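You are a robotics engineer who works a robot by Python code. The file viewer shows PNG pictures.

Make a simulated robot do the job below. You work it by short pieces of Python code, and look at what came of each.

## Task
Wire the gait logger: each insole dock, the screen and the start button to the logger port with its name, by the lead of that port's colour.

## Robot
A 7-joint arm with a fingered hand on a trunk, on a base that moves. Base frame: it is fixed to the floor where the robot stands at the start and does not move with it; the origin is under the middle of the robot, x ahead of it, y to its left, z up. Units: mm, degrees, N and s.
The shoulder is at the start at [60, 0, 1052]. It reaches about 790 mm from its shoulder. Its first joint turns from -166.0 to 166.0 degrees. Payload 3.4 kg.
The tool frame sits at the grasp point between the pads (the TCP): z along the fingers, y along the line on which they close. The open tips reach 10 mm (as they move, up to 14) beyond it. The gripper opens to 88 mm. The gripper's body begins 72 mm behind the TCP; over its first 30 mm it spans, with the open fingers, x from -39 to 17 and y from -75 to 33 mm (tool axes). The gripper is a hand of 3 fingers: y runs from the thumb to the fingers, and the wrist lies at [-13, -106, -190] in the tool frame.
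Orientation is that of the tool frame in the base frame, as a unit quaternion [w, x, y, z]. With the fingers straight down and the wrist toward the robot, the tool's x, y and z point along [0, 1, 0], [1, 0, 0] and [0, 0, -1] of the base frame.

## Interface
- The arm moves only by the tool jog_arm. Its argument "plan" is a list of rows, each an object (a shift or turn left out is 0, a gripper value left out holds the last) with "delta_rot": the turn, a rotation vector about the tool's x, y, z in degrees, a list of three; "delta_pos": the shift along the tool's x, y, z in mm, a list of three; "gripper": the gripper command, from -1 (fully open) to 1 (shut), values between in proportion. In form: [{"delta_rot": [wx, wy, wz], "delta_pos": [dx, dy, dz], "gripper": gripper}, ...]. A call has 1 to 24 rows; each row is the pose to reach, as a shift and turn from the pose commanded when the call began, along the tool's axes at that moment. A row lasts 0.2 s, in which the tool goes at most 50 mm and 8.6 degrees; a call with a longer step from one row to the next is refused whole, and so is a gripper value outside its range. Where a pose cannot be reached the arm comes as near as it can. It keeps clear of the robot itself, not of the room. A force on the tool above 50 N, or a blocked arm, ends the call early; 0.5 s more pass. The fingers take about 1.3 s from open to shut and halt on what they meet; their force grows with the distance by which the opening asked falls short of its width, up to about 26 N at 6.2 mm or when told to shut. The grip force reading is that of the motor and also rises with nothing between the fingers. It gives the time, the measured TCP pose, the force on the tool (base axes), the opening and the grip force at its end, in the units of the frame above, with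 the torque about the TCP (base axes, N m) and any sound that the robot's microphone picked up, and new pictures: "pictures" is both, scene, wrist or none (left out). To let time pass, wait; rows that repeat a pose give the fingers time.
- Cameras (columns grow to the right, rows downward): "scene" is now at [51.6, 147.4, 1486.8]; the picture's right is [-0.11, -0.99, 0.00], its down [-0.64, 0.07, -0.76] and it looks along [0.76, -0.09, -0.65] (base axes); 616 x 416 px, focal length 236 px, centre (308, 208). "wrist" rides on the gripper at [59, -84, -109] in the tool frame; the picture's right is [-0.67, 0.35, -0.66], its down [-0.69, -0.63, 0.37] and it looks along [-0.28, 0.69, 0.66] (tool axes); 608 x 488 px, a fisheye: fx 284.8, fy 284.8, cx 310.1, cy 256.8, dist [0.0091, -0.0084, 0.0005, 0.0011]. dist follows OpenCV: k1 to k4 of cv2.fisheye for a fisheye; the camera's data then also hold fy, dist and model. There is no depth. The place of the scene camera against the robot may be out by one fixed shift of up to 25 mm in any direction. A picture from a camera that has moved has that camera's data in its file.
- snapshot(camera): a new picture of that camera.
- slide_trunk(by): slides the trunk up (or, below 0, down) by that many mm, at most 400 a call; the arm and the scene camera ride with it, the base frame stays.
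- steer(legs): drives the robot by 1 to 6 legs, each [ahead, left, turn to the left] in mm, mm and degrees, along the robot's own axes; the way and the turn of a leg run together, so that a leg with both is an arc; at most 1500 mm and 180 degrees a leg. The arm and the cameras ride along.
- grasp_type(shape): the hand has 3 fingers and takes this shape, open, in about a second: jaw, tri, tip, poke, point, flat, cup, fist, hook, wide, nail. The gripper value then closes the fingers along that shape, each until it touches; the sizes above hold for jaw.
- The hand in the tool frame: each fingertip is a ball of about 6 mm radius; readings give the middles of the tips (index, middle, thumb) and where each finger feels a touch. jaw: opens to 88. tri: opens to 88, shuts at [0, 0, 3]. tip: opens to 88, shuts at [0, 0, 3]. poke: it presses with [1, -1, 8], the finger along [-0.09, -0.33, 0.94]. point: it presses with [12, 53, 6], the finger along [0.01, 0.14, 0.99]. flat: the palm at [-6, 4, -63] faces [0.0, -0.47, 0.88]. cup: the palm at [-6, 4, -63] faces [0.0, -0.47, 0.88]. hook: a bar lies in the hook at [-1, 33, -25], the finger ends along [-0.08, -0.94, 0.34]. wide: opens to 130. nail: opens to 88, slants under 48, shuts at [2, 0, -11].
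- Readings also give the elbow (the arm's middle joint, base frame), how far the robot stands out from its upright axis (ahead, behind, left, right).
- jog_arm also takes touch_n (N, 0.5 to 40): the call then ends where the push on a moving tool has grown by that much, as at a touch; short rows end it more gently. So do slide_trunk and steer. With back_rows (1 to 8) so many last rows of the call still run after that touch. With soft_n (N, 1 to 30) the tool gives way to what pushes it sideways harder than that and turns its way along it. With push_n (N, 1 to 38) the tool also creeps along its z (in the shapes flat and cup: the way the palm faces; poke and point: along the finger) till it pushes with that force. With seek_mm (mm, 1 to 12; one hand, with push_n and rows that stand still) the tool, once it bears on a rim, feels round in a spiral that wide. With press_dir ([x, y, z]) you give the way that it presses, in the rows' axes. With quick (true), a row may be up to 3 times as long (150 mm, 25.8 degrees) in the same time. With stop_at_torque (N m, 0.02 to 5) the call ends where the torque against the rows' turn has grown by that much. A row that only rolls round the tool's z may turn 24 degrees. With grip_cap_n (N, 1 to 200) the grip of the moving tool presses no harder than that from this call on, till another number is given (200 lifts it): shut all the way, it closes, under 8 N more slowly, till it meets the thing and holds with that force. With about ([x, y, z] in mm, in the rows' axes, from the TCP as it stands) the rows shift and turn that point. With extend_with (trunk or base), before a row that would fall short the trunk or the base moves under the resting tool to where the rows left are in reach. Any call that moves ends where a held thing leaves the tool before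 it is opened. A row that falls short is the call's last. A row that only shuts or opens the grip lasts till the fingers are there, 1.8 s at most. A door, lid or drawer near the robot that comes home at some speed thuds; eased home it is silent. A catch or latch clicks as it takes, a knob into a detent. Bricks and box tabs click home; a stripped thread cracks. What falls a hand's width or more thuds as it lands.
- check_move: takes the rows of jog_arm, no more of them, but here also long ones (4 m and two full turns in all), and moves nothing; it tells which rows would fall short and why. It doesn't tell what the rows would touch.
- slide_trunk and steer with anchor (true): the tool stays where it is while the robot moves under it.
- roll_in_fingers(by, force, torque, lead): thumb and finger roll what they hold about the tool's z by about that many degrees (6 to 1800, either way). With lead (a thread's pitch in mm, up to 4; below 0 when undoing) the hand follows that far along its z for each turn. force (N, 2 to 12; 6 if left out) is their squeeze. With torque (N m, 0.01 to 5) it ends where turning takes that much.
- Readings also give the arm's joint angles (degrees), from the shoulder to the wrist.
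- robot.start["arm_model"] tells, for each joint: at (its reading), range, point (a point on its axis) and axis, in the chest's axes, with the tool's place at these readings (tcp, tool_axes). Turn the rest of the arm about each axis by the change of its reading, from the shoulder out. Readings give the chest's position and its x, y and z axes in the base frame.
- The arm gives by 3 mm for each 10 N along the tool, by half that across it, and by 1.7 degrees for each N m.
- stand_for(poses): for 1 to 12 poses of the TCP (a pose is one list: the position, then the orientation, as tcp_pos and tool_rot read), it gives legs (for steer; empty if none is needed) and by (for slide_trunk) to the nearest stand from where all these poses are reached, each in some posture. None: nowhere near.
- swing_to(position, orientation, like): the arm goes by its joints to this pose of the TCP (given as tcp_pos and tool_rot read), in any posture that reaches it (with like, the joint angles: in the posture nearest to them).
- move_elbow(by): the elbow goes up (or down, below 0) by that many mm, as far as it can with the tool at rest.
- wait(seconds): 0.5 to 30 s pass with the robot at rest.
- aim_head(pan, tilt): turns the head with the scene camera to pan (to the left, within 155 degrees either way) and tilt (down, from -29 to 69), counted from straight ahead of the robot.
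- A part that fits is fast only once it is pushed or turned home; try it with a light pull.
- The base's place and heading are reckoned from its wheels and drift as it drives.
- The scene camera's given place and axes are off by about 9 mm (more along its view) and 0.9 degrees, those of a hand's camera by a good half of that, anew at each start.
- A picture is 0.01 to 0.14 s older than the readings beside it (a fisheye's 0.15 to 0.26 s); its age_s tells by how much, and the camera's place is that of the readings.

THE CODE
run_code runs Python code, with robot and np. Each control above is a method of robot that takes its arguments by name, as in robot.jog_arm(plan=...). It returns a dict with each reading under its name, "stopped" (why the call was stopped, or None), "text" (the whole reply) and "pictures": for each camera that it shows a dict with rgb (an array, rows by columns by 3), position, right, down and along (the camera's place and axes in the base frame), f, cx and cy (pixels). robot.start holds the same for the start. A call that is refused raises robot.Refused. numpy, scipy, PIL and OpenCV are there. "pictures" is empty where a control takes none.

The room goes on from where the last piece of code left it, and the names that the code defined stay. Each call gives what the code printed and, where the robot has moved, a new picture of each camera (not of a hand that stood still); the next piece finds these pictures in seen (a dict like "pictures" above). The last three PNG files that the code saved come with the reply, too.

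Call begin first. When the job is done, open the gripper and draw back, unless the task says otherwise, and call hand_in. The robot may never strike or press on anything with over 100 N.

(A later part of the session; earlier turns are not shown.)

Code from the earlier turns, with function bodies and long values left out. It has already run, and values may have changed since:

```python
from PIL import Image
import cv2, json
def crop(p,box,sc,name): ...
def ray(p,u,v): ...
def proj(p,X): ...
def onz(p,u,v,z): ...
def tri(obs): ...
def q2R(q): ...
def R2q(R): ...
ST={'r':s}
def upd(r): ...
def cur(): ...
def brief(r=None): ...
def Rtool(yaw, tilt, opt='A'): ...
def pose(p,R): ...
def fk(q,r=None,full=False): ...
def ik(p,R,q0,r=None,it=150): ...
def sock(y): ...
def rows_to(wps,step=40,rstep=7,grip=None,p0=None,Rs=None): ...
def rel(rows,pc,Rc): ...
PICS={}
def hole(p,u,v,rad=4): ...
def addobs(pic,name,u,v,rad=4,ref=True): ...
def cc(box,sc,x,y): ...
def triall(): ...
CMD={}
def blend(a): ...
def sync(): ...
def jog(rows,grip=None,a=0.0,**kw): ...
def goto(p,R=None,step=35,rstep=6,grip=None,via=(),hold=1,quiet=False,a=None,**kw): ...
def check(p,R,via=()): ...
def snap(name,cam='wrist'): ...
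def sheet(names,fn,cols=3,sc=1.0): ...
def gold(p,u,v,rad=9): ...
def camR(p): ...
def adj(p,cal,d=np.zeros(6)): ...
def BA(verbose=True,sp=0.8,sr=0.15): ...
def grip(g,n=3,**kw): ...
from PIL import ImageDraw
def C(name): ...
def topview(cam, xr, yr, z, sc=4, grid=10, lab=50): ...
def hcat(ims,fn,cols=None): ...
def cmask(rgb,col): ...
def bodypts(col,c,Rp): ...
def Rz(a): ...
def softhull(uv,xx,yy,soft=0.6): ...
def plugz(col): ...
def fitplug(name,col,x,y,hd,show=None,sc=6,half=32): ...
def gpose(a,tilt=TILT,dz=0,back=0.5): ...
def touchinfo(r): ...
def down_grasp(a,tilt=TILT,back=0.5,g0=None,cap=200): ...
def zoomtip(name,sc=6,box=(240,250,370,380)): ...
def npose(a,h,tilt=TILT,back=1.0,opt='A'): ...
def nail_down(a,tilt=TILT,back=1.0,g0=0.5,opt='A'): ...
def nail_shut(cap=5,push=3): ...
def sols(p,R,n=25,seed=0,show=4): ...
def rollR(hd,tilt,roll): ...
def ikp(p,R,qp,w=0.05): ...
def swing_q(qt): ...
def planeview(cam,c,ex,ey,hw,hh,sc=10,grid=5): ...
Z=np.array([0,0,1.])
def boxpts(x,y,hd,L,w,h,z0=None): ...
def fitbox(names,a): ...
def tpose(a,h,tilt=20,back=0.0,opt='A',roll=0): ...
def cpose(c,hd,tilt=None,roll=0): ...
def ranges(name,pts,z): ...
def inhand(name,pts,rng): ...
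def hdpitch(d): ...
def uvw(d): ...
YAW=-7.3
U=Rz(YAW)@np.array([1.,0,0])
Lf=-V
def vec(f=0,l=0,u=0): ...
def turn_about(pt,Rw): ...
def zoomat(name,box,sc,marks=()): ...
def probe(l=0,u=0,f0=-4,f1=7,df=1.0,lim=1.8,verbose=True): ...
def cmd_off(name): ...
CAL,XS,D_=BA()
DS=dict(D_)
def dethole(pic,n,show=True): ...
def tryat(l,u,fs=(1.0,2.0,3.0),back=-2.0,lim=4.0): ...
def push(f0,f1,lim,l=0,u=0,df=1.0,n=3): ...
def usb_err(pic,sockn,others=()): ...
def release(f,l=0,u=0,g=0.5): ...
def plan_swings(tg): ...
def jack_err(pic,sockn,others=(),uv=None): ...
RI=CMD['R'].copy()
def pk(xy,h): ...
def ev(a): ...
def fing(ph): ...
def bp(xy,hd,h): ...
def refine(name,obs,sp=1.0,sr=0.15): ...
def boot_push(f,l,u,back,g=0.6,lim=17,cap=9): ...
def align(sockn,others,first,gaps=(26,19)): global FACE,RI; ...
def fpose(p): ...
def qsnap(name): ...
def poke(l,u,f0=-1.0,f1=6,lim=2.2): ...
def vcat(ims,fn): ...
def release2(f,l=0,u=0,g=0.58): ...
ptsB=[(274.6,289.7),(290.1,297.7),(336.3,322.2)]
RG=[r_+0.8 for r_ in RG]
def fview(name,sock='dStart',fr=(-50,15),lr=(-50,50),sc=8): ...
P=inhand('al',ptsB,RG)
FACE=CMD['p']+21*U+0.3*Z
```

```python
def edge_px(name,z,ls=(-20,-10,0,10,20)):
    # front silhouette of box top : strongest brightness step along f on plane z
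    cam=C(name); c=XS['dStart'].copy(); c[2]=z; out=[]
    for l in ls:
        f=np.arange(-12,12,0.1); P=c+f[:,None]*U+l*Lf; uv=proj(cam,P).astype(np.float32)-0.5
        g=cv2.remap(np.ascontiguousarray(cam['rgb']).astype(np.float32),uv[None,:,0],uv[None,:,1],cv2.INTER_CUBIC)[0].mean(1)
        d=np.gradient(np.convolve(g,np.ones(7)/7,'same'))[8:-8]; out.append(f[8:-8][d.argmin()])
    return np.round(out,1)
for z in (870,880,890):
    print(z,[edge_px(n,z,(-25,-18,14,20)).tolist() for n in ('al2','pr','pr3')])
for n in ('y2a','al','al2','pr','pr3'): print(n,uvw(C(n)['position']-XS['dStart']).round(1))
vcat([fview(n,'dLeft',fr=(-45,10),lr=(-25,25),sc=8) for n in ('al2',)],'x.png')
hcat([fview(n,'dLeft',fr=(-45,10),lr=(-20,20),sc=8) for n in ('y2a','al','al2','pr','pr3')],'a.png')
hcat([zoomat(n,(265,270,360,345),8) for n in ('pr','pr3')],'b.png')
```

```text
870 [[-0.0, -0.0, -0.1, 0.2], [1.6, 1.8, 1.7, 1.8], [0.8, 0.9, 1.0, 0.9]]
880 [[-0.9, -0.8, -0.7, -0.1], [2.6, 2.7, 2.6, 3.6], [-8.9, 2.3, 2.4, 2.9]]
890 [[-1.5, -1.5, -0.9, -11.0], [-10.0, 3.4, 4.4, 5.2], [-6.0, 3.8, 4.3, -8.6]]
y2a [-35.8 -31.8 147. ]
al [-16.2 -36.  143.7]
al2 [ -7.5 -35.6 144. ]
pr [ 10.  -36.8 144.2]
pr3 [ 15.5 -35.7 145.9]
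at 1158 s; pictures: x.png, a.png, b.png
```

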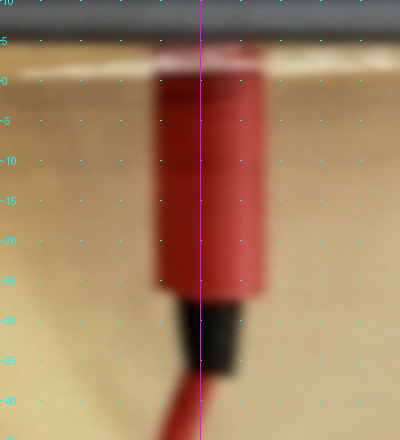

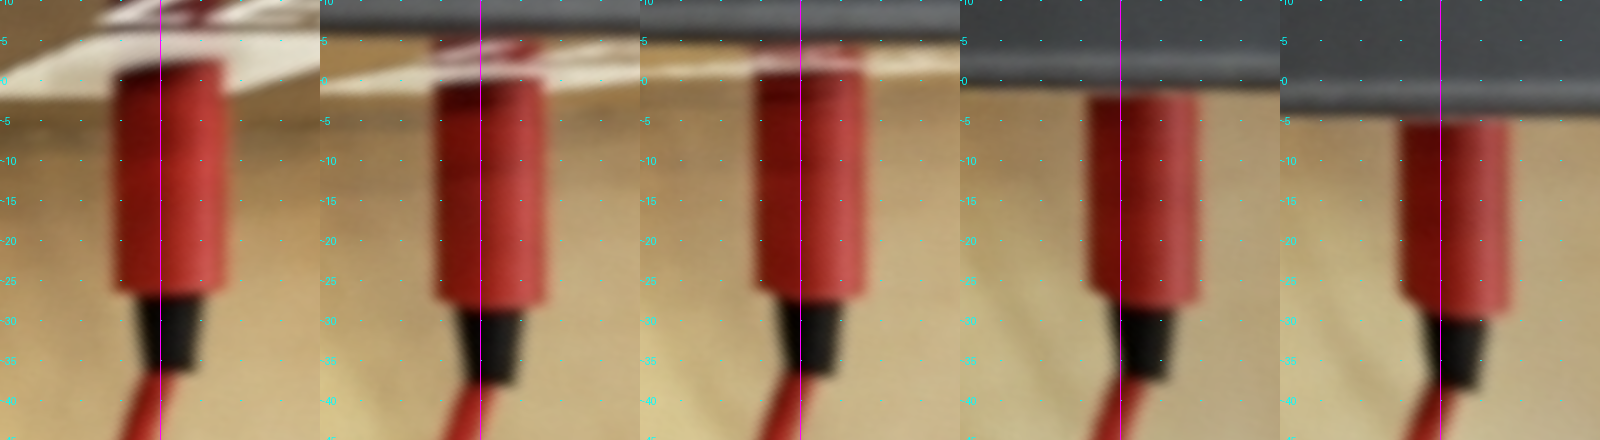

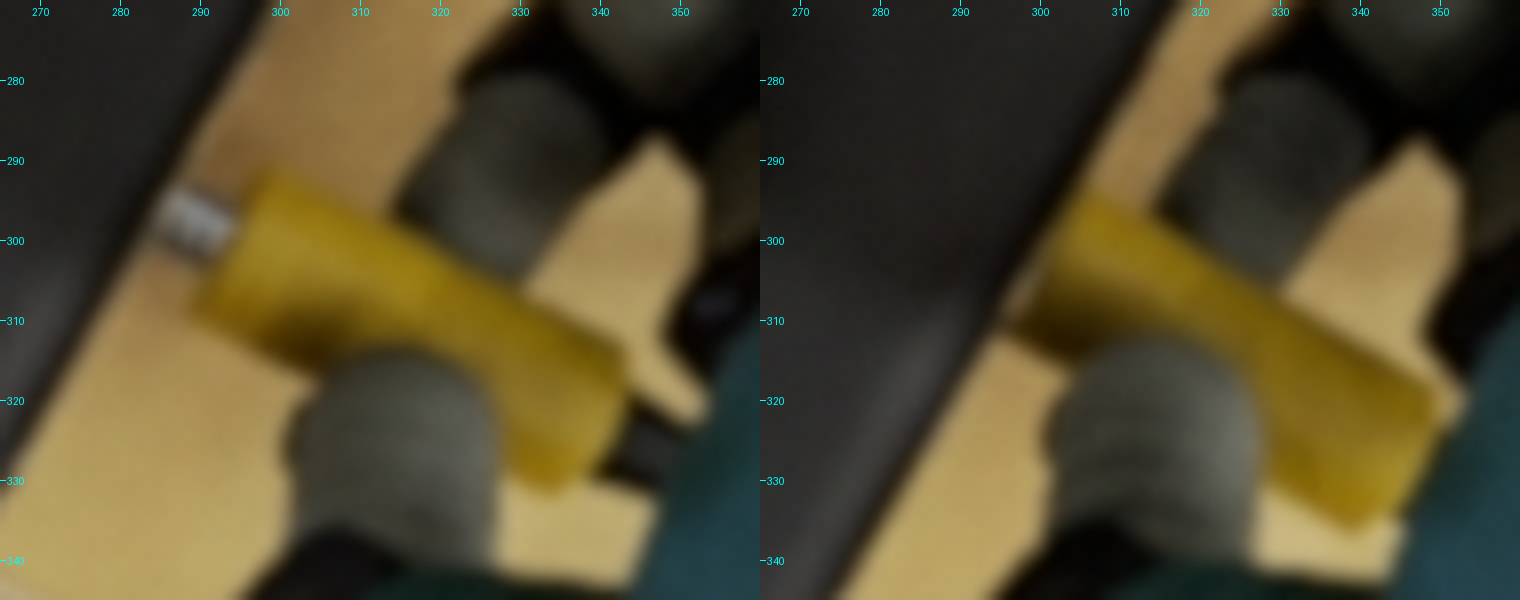

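```python
f,sn=boot_push(14,0.2,0.3,21.5,g=0.58,lim=15); print(f,sn)
hcat([fview(n,sc=6) for n in ('bp0','bp1','bp2')],'b.png')
```

```text
10 [-1.1  -0.52 -0.71]
['fingertips: [[1.6, 15.1, -9.4], [-7.0, -3.4, -40.3], [2.8, -15.4, -11.6]]'] [0.06 0.31 0.9 ]
None ['fingertips: [[1.6, 15.1, -9.4], [-7.0, -3.4, -40.3], [2.8, -15.4, -11.6]]']
t 1167.2 tcp [804.4, 330.4, 818.6] q [-0.391, 0.891, -0.161, 0.166] F [-1.1, -0.4, 0.2] T [0.03, -0.01, 0.0] w 1.2 ff 8.2 stop None
['fingertips: [[3.2, 4.1, -10.7], [-6.6, -3.3, -47.9], [2.3, -10.0, -12.1]]', 'touch: [[3.3, 1.2, -9.5], -, [2.4, -6.1, -8.6]]']
-10.5 [-1.6 -0.4  0.1] [-13.4   1.9   0.1] [2.9, 5.0, -10.2] [1.8, -10.5, -11.1] 3.8 [] 
-9.5 [-5.1  0.3 -0.1] [-13.4  -0.   -0. ] [2.9, 5.0, -10.2] [2.5, -10.0, -12.3] 8.7 [] 
-8.5 [-7.   0.2  0.2] [-13.3   0.2   0.3] [2.9, 5.0, -10.2] [0.2, -8.6, -11.3] 9.1 [] 
-7.5 [-8.7  0.1 -0.1] [-13.    0.4   0.4] [2.9, 5.0, -10.2] [2.2, -8.6, -12.0] 8.6 [] 
-6.5 [-10.7  -0.    0. ] [-12.1   1.7  -1.2] [2.9, 5.0, -10.2] [0.7, -8.0, -11.9] 8.8 [] 
-5.5 [-12.    0.6  -0.2] [-11.7   2.1  -1.3] [2.9, 5.0, -10.2] [0.7, -8.0, -11.9] 9.1 [] 
-4.5 [-12.2  -0.2  -0.1] [-11.7   2.1  -1.3] [2.9, 5.0, -10.2] [0.7, -8.0, -11.9] 8.9 [] 
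-3.5 [-9.4  0.6  0.3] [-8.8  0.9 -0.8] [2.9, 5.0, -10.2] [0.7, -8.0, -11.9] 8.8 ['heard: snap'] 
-3.5 True
at 1174 s; pictures: scene, wrist, a.png, b.png
```

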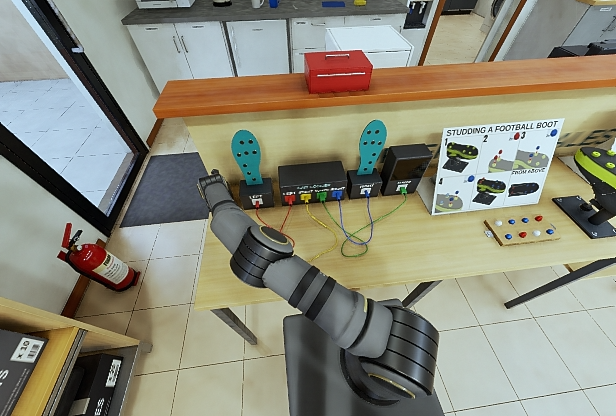

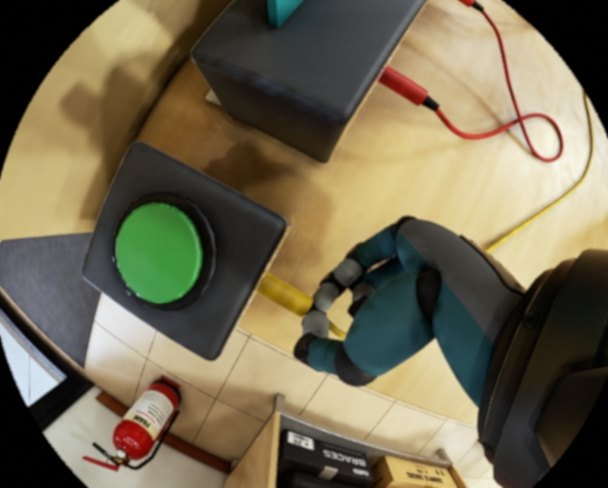

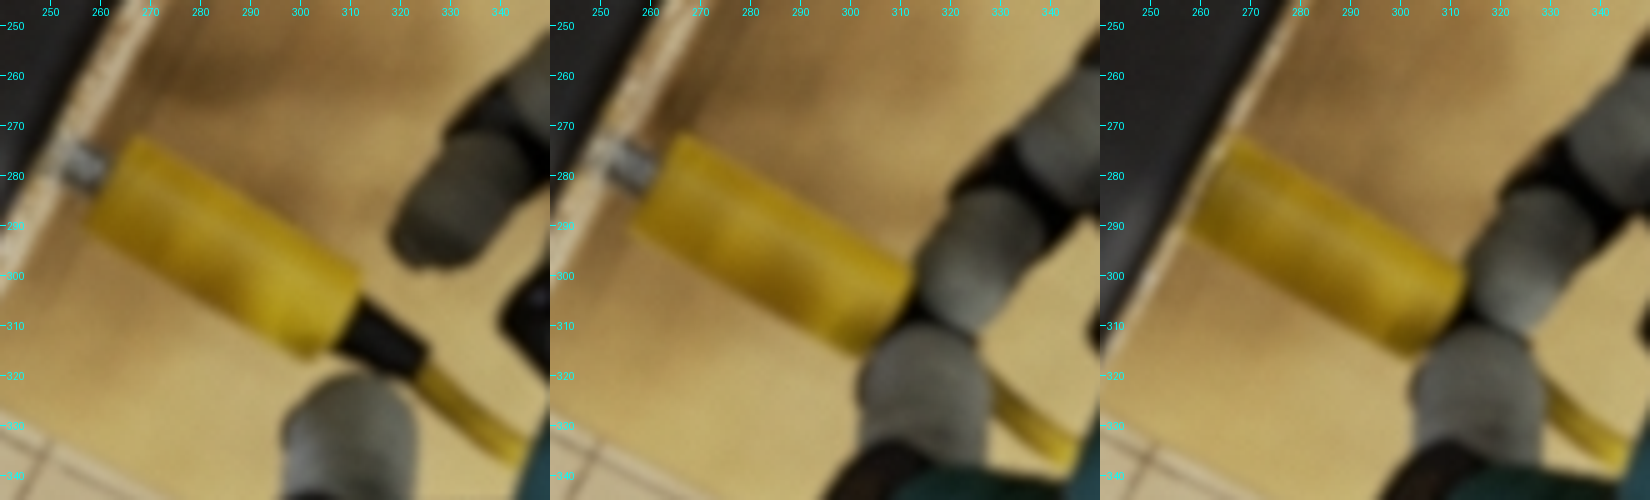

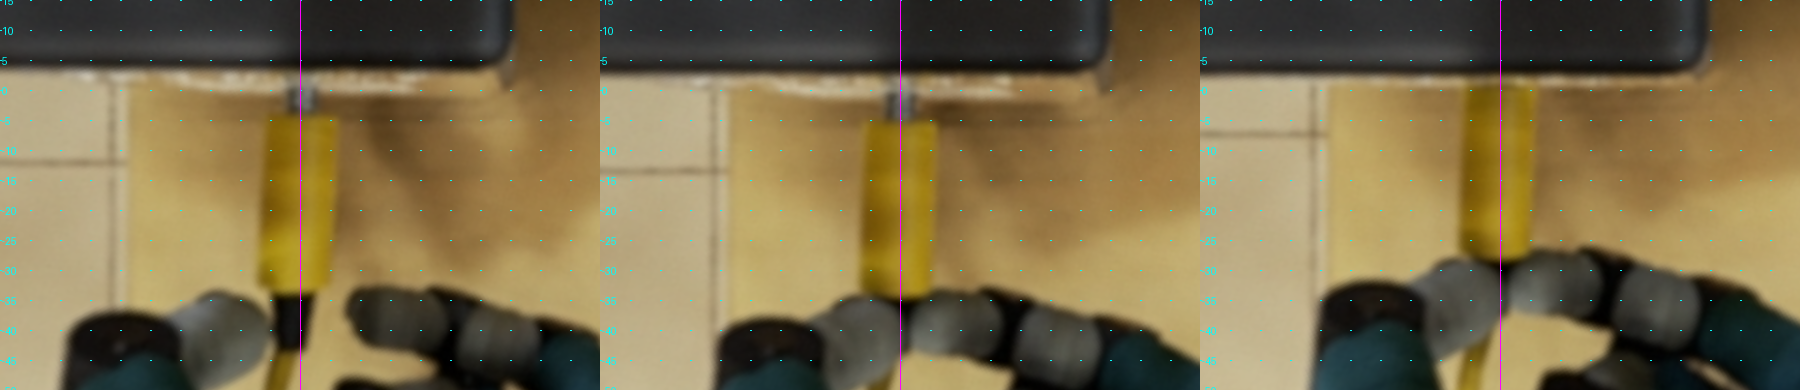

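```python
r=release(f,0.2,0.3,g=0.52); brief(); print(r['joint angles']); snap('i0'); DS['i0']=0.6*cmd_off('i0')
fview('i0').save('a.png')
```

```text
extra -2.5 [-9.7 -0.3  0.1]
extra -1.5 [-11.4  -1.4  -0.4]
extra -0.5 [-13.9  -2.1  -0. ]
relaxed at -6.5 [-1.9 -1.3  0.2]
[ 1.  -0.4 -0.3] ['fingertips: [[1.7, 16.8, -9.9], [-8.0, -2.4, -39.9], [2.1, -18.1, -11.2]]']
None ['fingertips: [[1.7, 16.8, -9.9], [-8.0, -2.4, -39.9], [2.2, -16.5, -10.2]]']
t 1184.6 tcp [767.2, 295.2, 856.5] q [-0.393, 0.89, -0.16, 0.167] F [-0.6, 0.3, -0.3] T [-0.04, 0.03, 0.02] w 21.3 ff 0.1 stop None
[-65.3, 56.1, -44.3, 77.6, 47.8, 47.5, 119.0]
at 1185 s; pictures: scene, wrist, a.png
```

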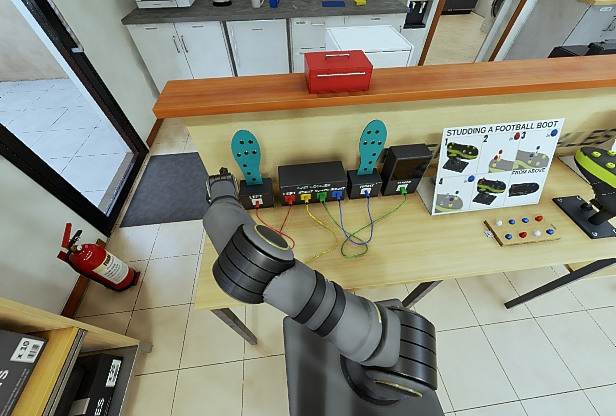

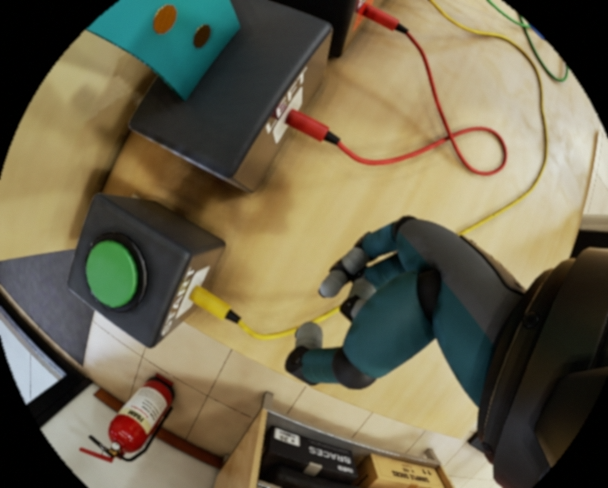

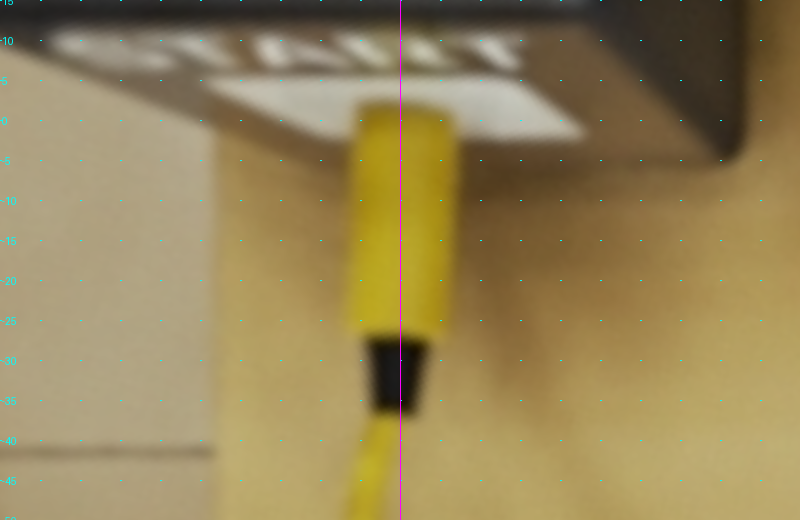

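```python
ims=[]
for k,(s,names) in enumerate([('lLeft',['dLeft','lLeft','lStart']),('lScr',['lScr','lRight']),('dRight',['dRight','dScr'])]):
    off=-45*Lf if s=='dRight' else (0*Lf if s=='lLeft' else -50*Lf)
    p_,R_=cpose(XS[s]-80*U+65*Z+off,YAW,roll=15)
    via=[cpose([720,250,895],YAW,roll=35)] if k==0 else []
    t=check(p_,R_,via=via)
    if 'every row' not in t: break
    r=goto(p_,R_,via=via,step=25,rstep=5); n=f'i{k+1}'; snap(n); DS[n]=0.6*cmd_off(n)
    ims+=[fview(n,x,fr=(-45,15),lr=(-20,20),sc=6) for x in names]
hcat(ims,'a.png')
hcat([Image.fromarray(PICS[n]['rgb']) for n in ('i1','i2','i3') if n in PICS],'b.png')
```

```text
every row is in reach
fingertips at the last pose, as now bent (base frame): [[727.0, 64.0, 884.0], [709.0, 79.0, 914.0], [731.0, 96.0, 894.0]]
t 1187.8 tcp [728.1, 83.4, 879.1] q [-0.119, 0.973, -0.084, 0.18] F [0.0, 0.0, -0.4] T [0.01, 0.0, 0.01] w 21.2 ff 0.0 stop None
   err [-3.9  2.  -0.6] [ 0.2 -0.   0.1] J [-76.2, 52.0, -63.9, 101.1, 23.7, 47.4, 110.9] elb [374.7, 182.2, 1199.6]
every row is in reach
fingertips at the last pose, as now bent (base frame): [[707.0, -102.0, 885.0], [689.0, -86.0, 914.0], [711.0, -69.0, 894.0]]
t 1190.2 tcp [708.6, -81.1, 879.2] q [-0.12, 0.973, -0.084, 0.18] F [-0.5, -0.5, 0.0] T [0.02, 0.01, 0.01] w 21.2 ff 0.0 stop None
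   err [-2.3  2.3 -0.5] [ 0.3 -0.   0.1] J [-58.5, 40.8, -63.5, 114.6, 22.0, 31.3, 89.2] elb [407.6, 118.7, 1237.3]
every row is in reach
fingertips at the last pose, as now bent (base frame): [[686.0, -262.0, 886.0], [668.0, -247.0, 915.0], [690.0, -230.0, 895.0]]
t 1192.6 tcp [689.1, -242.6, 880.5] q [-0.12, 0.973, -0.085, 0.181] F [0.0, -0.3, 0.4] T [0.0, -0.01, -0.03] w 21.2 ff 0.0 stop None
   err [-0.8  0.7 -0.2] [ 0.3 -0.1  0. ] J [-22.9, 35.9, -50.9, 109.8, 24.5, 24.2, 63.4] elb [442.0, 14.4, 1247.2]
at 1193 s; pictures: scene, wrist, a.png, b.png
```

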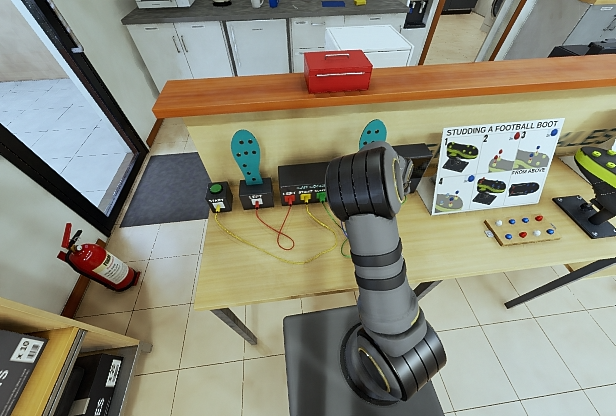

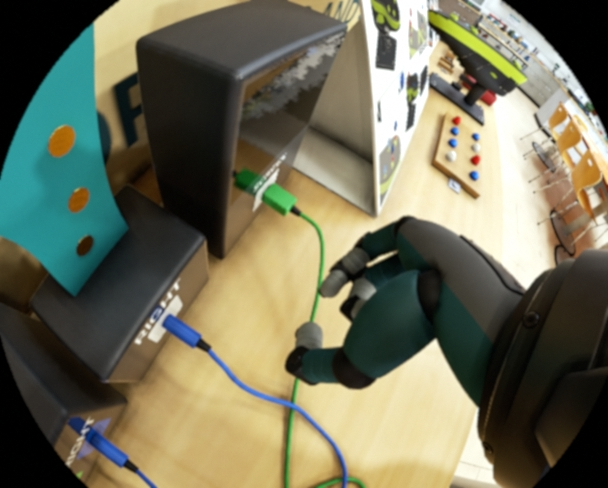

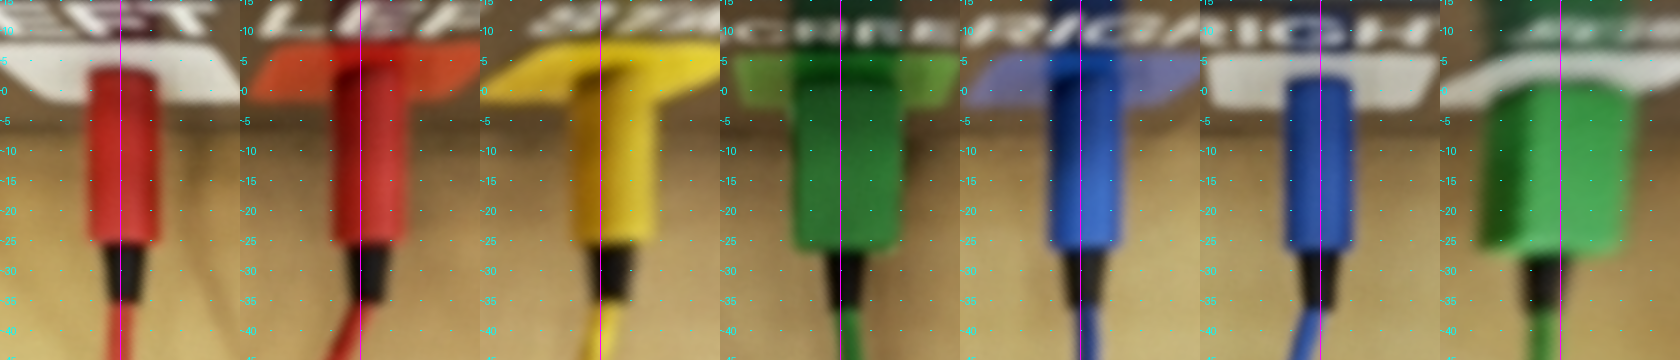

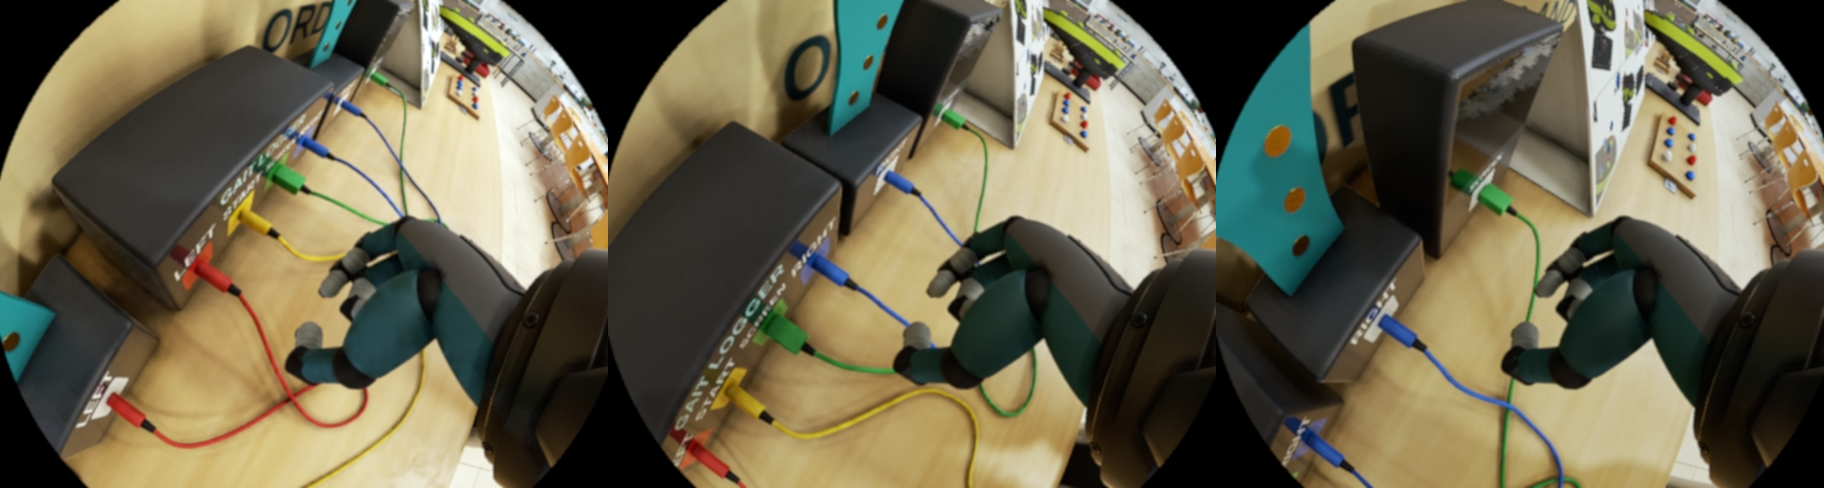

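```python
way=[cpose([650,-150,940],YAW,roll=15),cpose([600,150,960],20,roll=10)]
t=check(*way[-1],via=way[:-1])
if 'every row' in t:
    r=goto(*way[-1],via=way[:-1],step=25,rstep=5)
r=grip(-1.0,6,grip_cap_n=200); print(r['gripper_width'],touchinfo(r))
upd(robot.wait(seconds=2)); snap('fin','scene'); snap('finw')
Image.fromarray(PICS['fin']['rgb']).crop((190,110,450,290)).resize((1300,900),Image.BICUBIC).save('a.png')
```

```text
every row is in reach
fingertips at the last pose, as now bent (base frame): [[607.0, 135.0, 955.0], [584.0, 142.0, 983.0], [596.0, 166.0, 962.0]]
t 1197.7 tcp [601.7, 153.3, 946.5] q [-0.113, 0.969, 0.156, 0.155] F [-0.1, 1.0, 0.2] T [0.01, 0.03, 0.03] w 21.2 ff 0.1 stop None
   err [ 0.6  0.9 -2.6] [-0.2  0.   0. ] J [-126.7, 26.7, -87.9, 126.6, -6.7, 43.3, 118.0] elb [242.9, 109.9, 1281.1]
79.4 ['fingertips: [[-0.2, 48.7, 1.4], [-8.0, -2.4, -39.9], [0.1, -49.5, 1.2]]']
at 1207 s; pictures: scene, wrist, a.png
```

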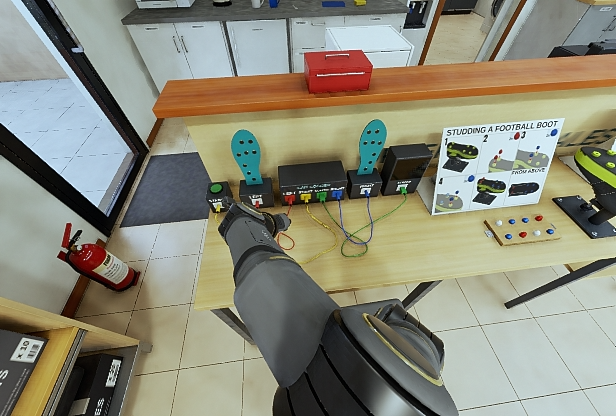

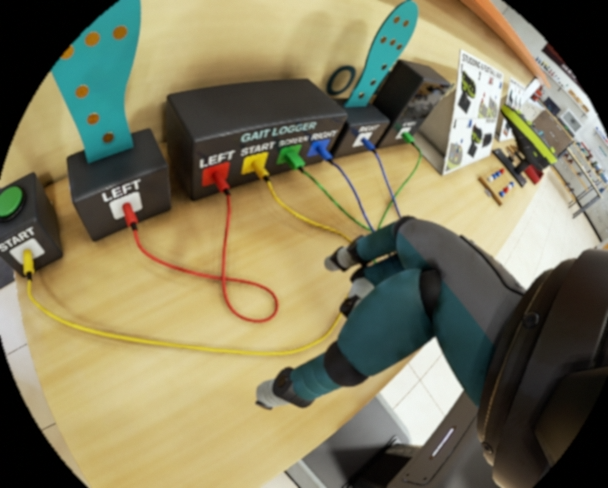

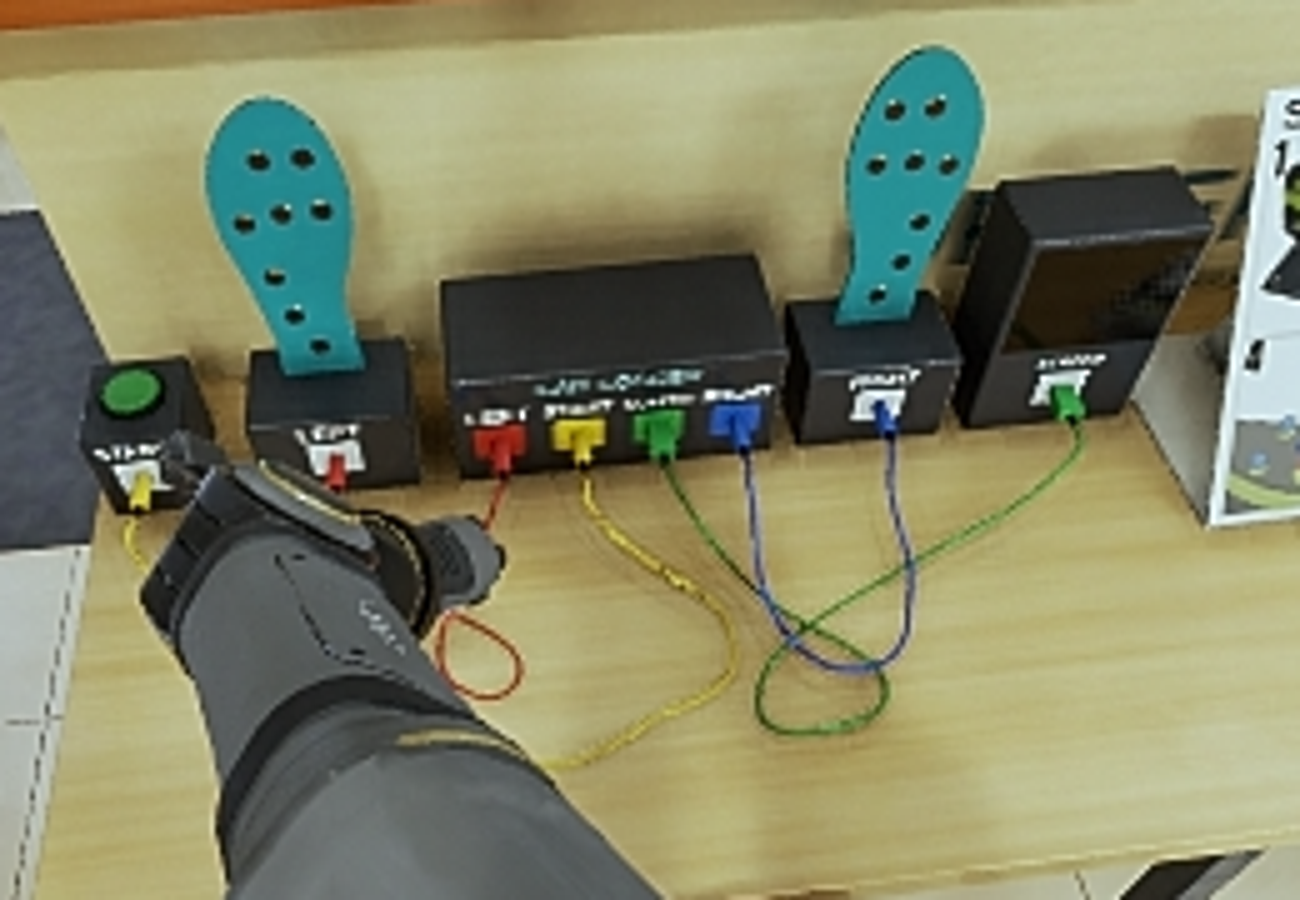

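Request:
hand_in()

```text
Handed in.
```

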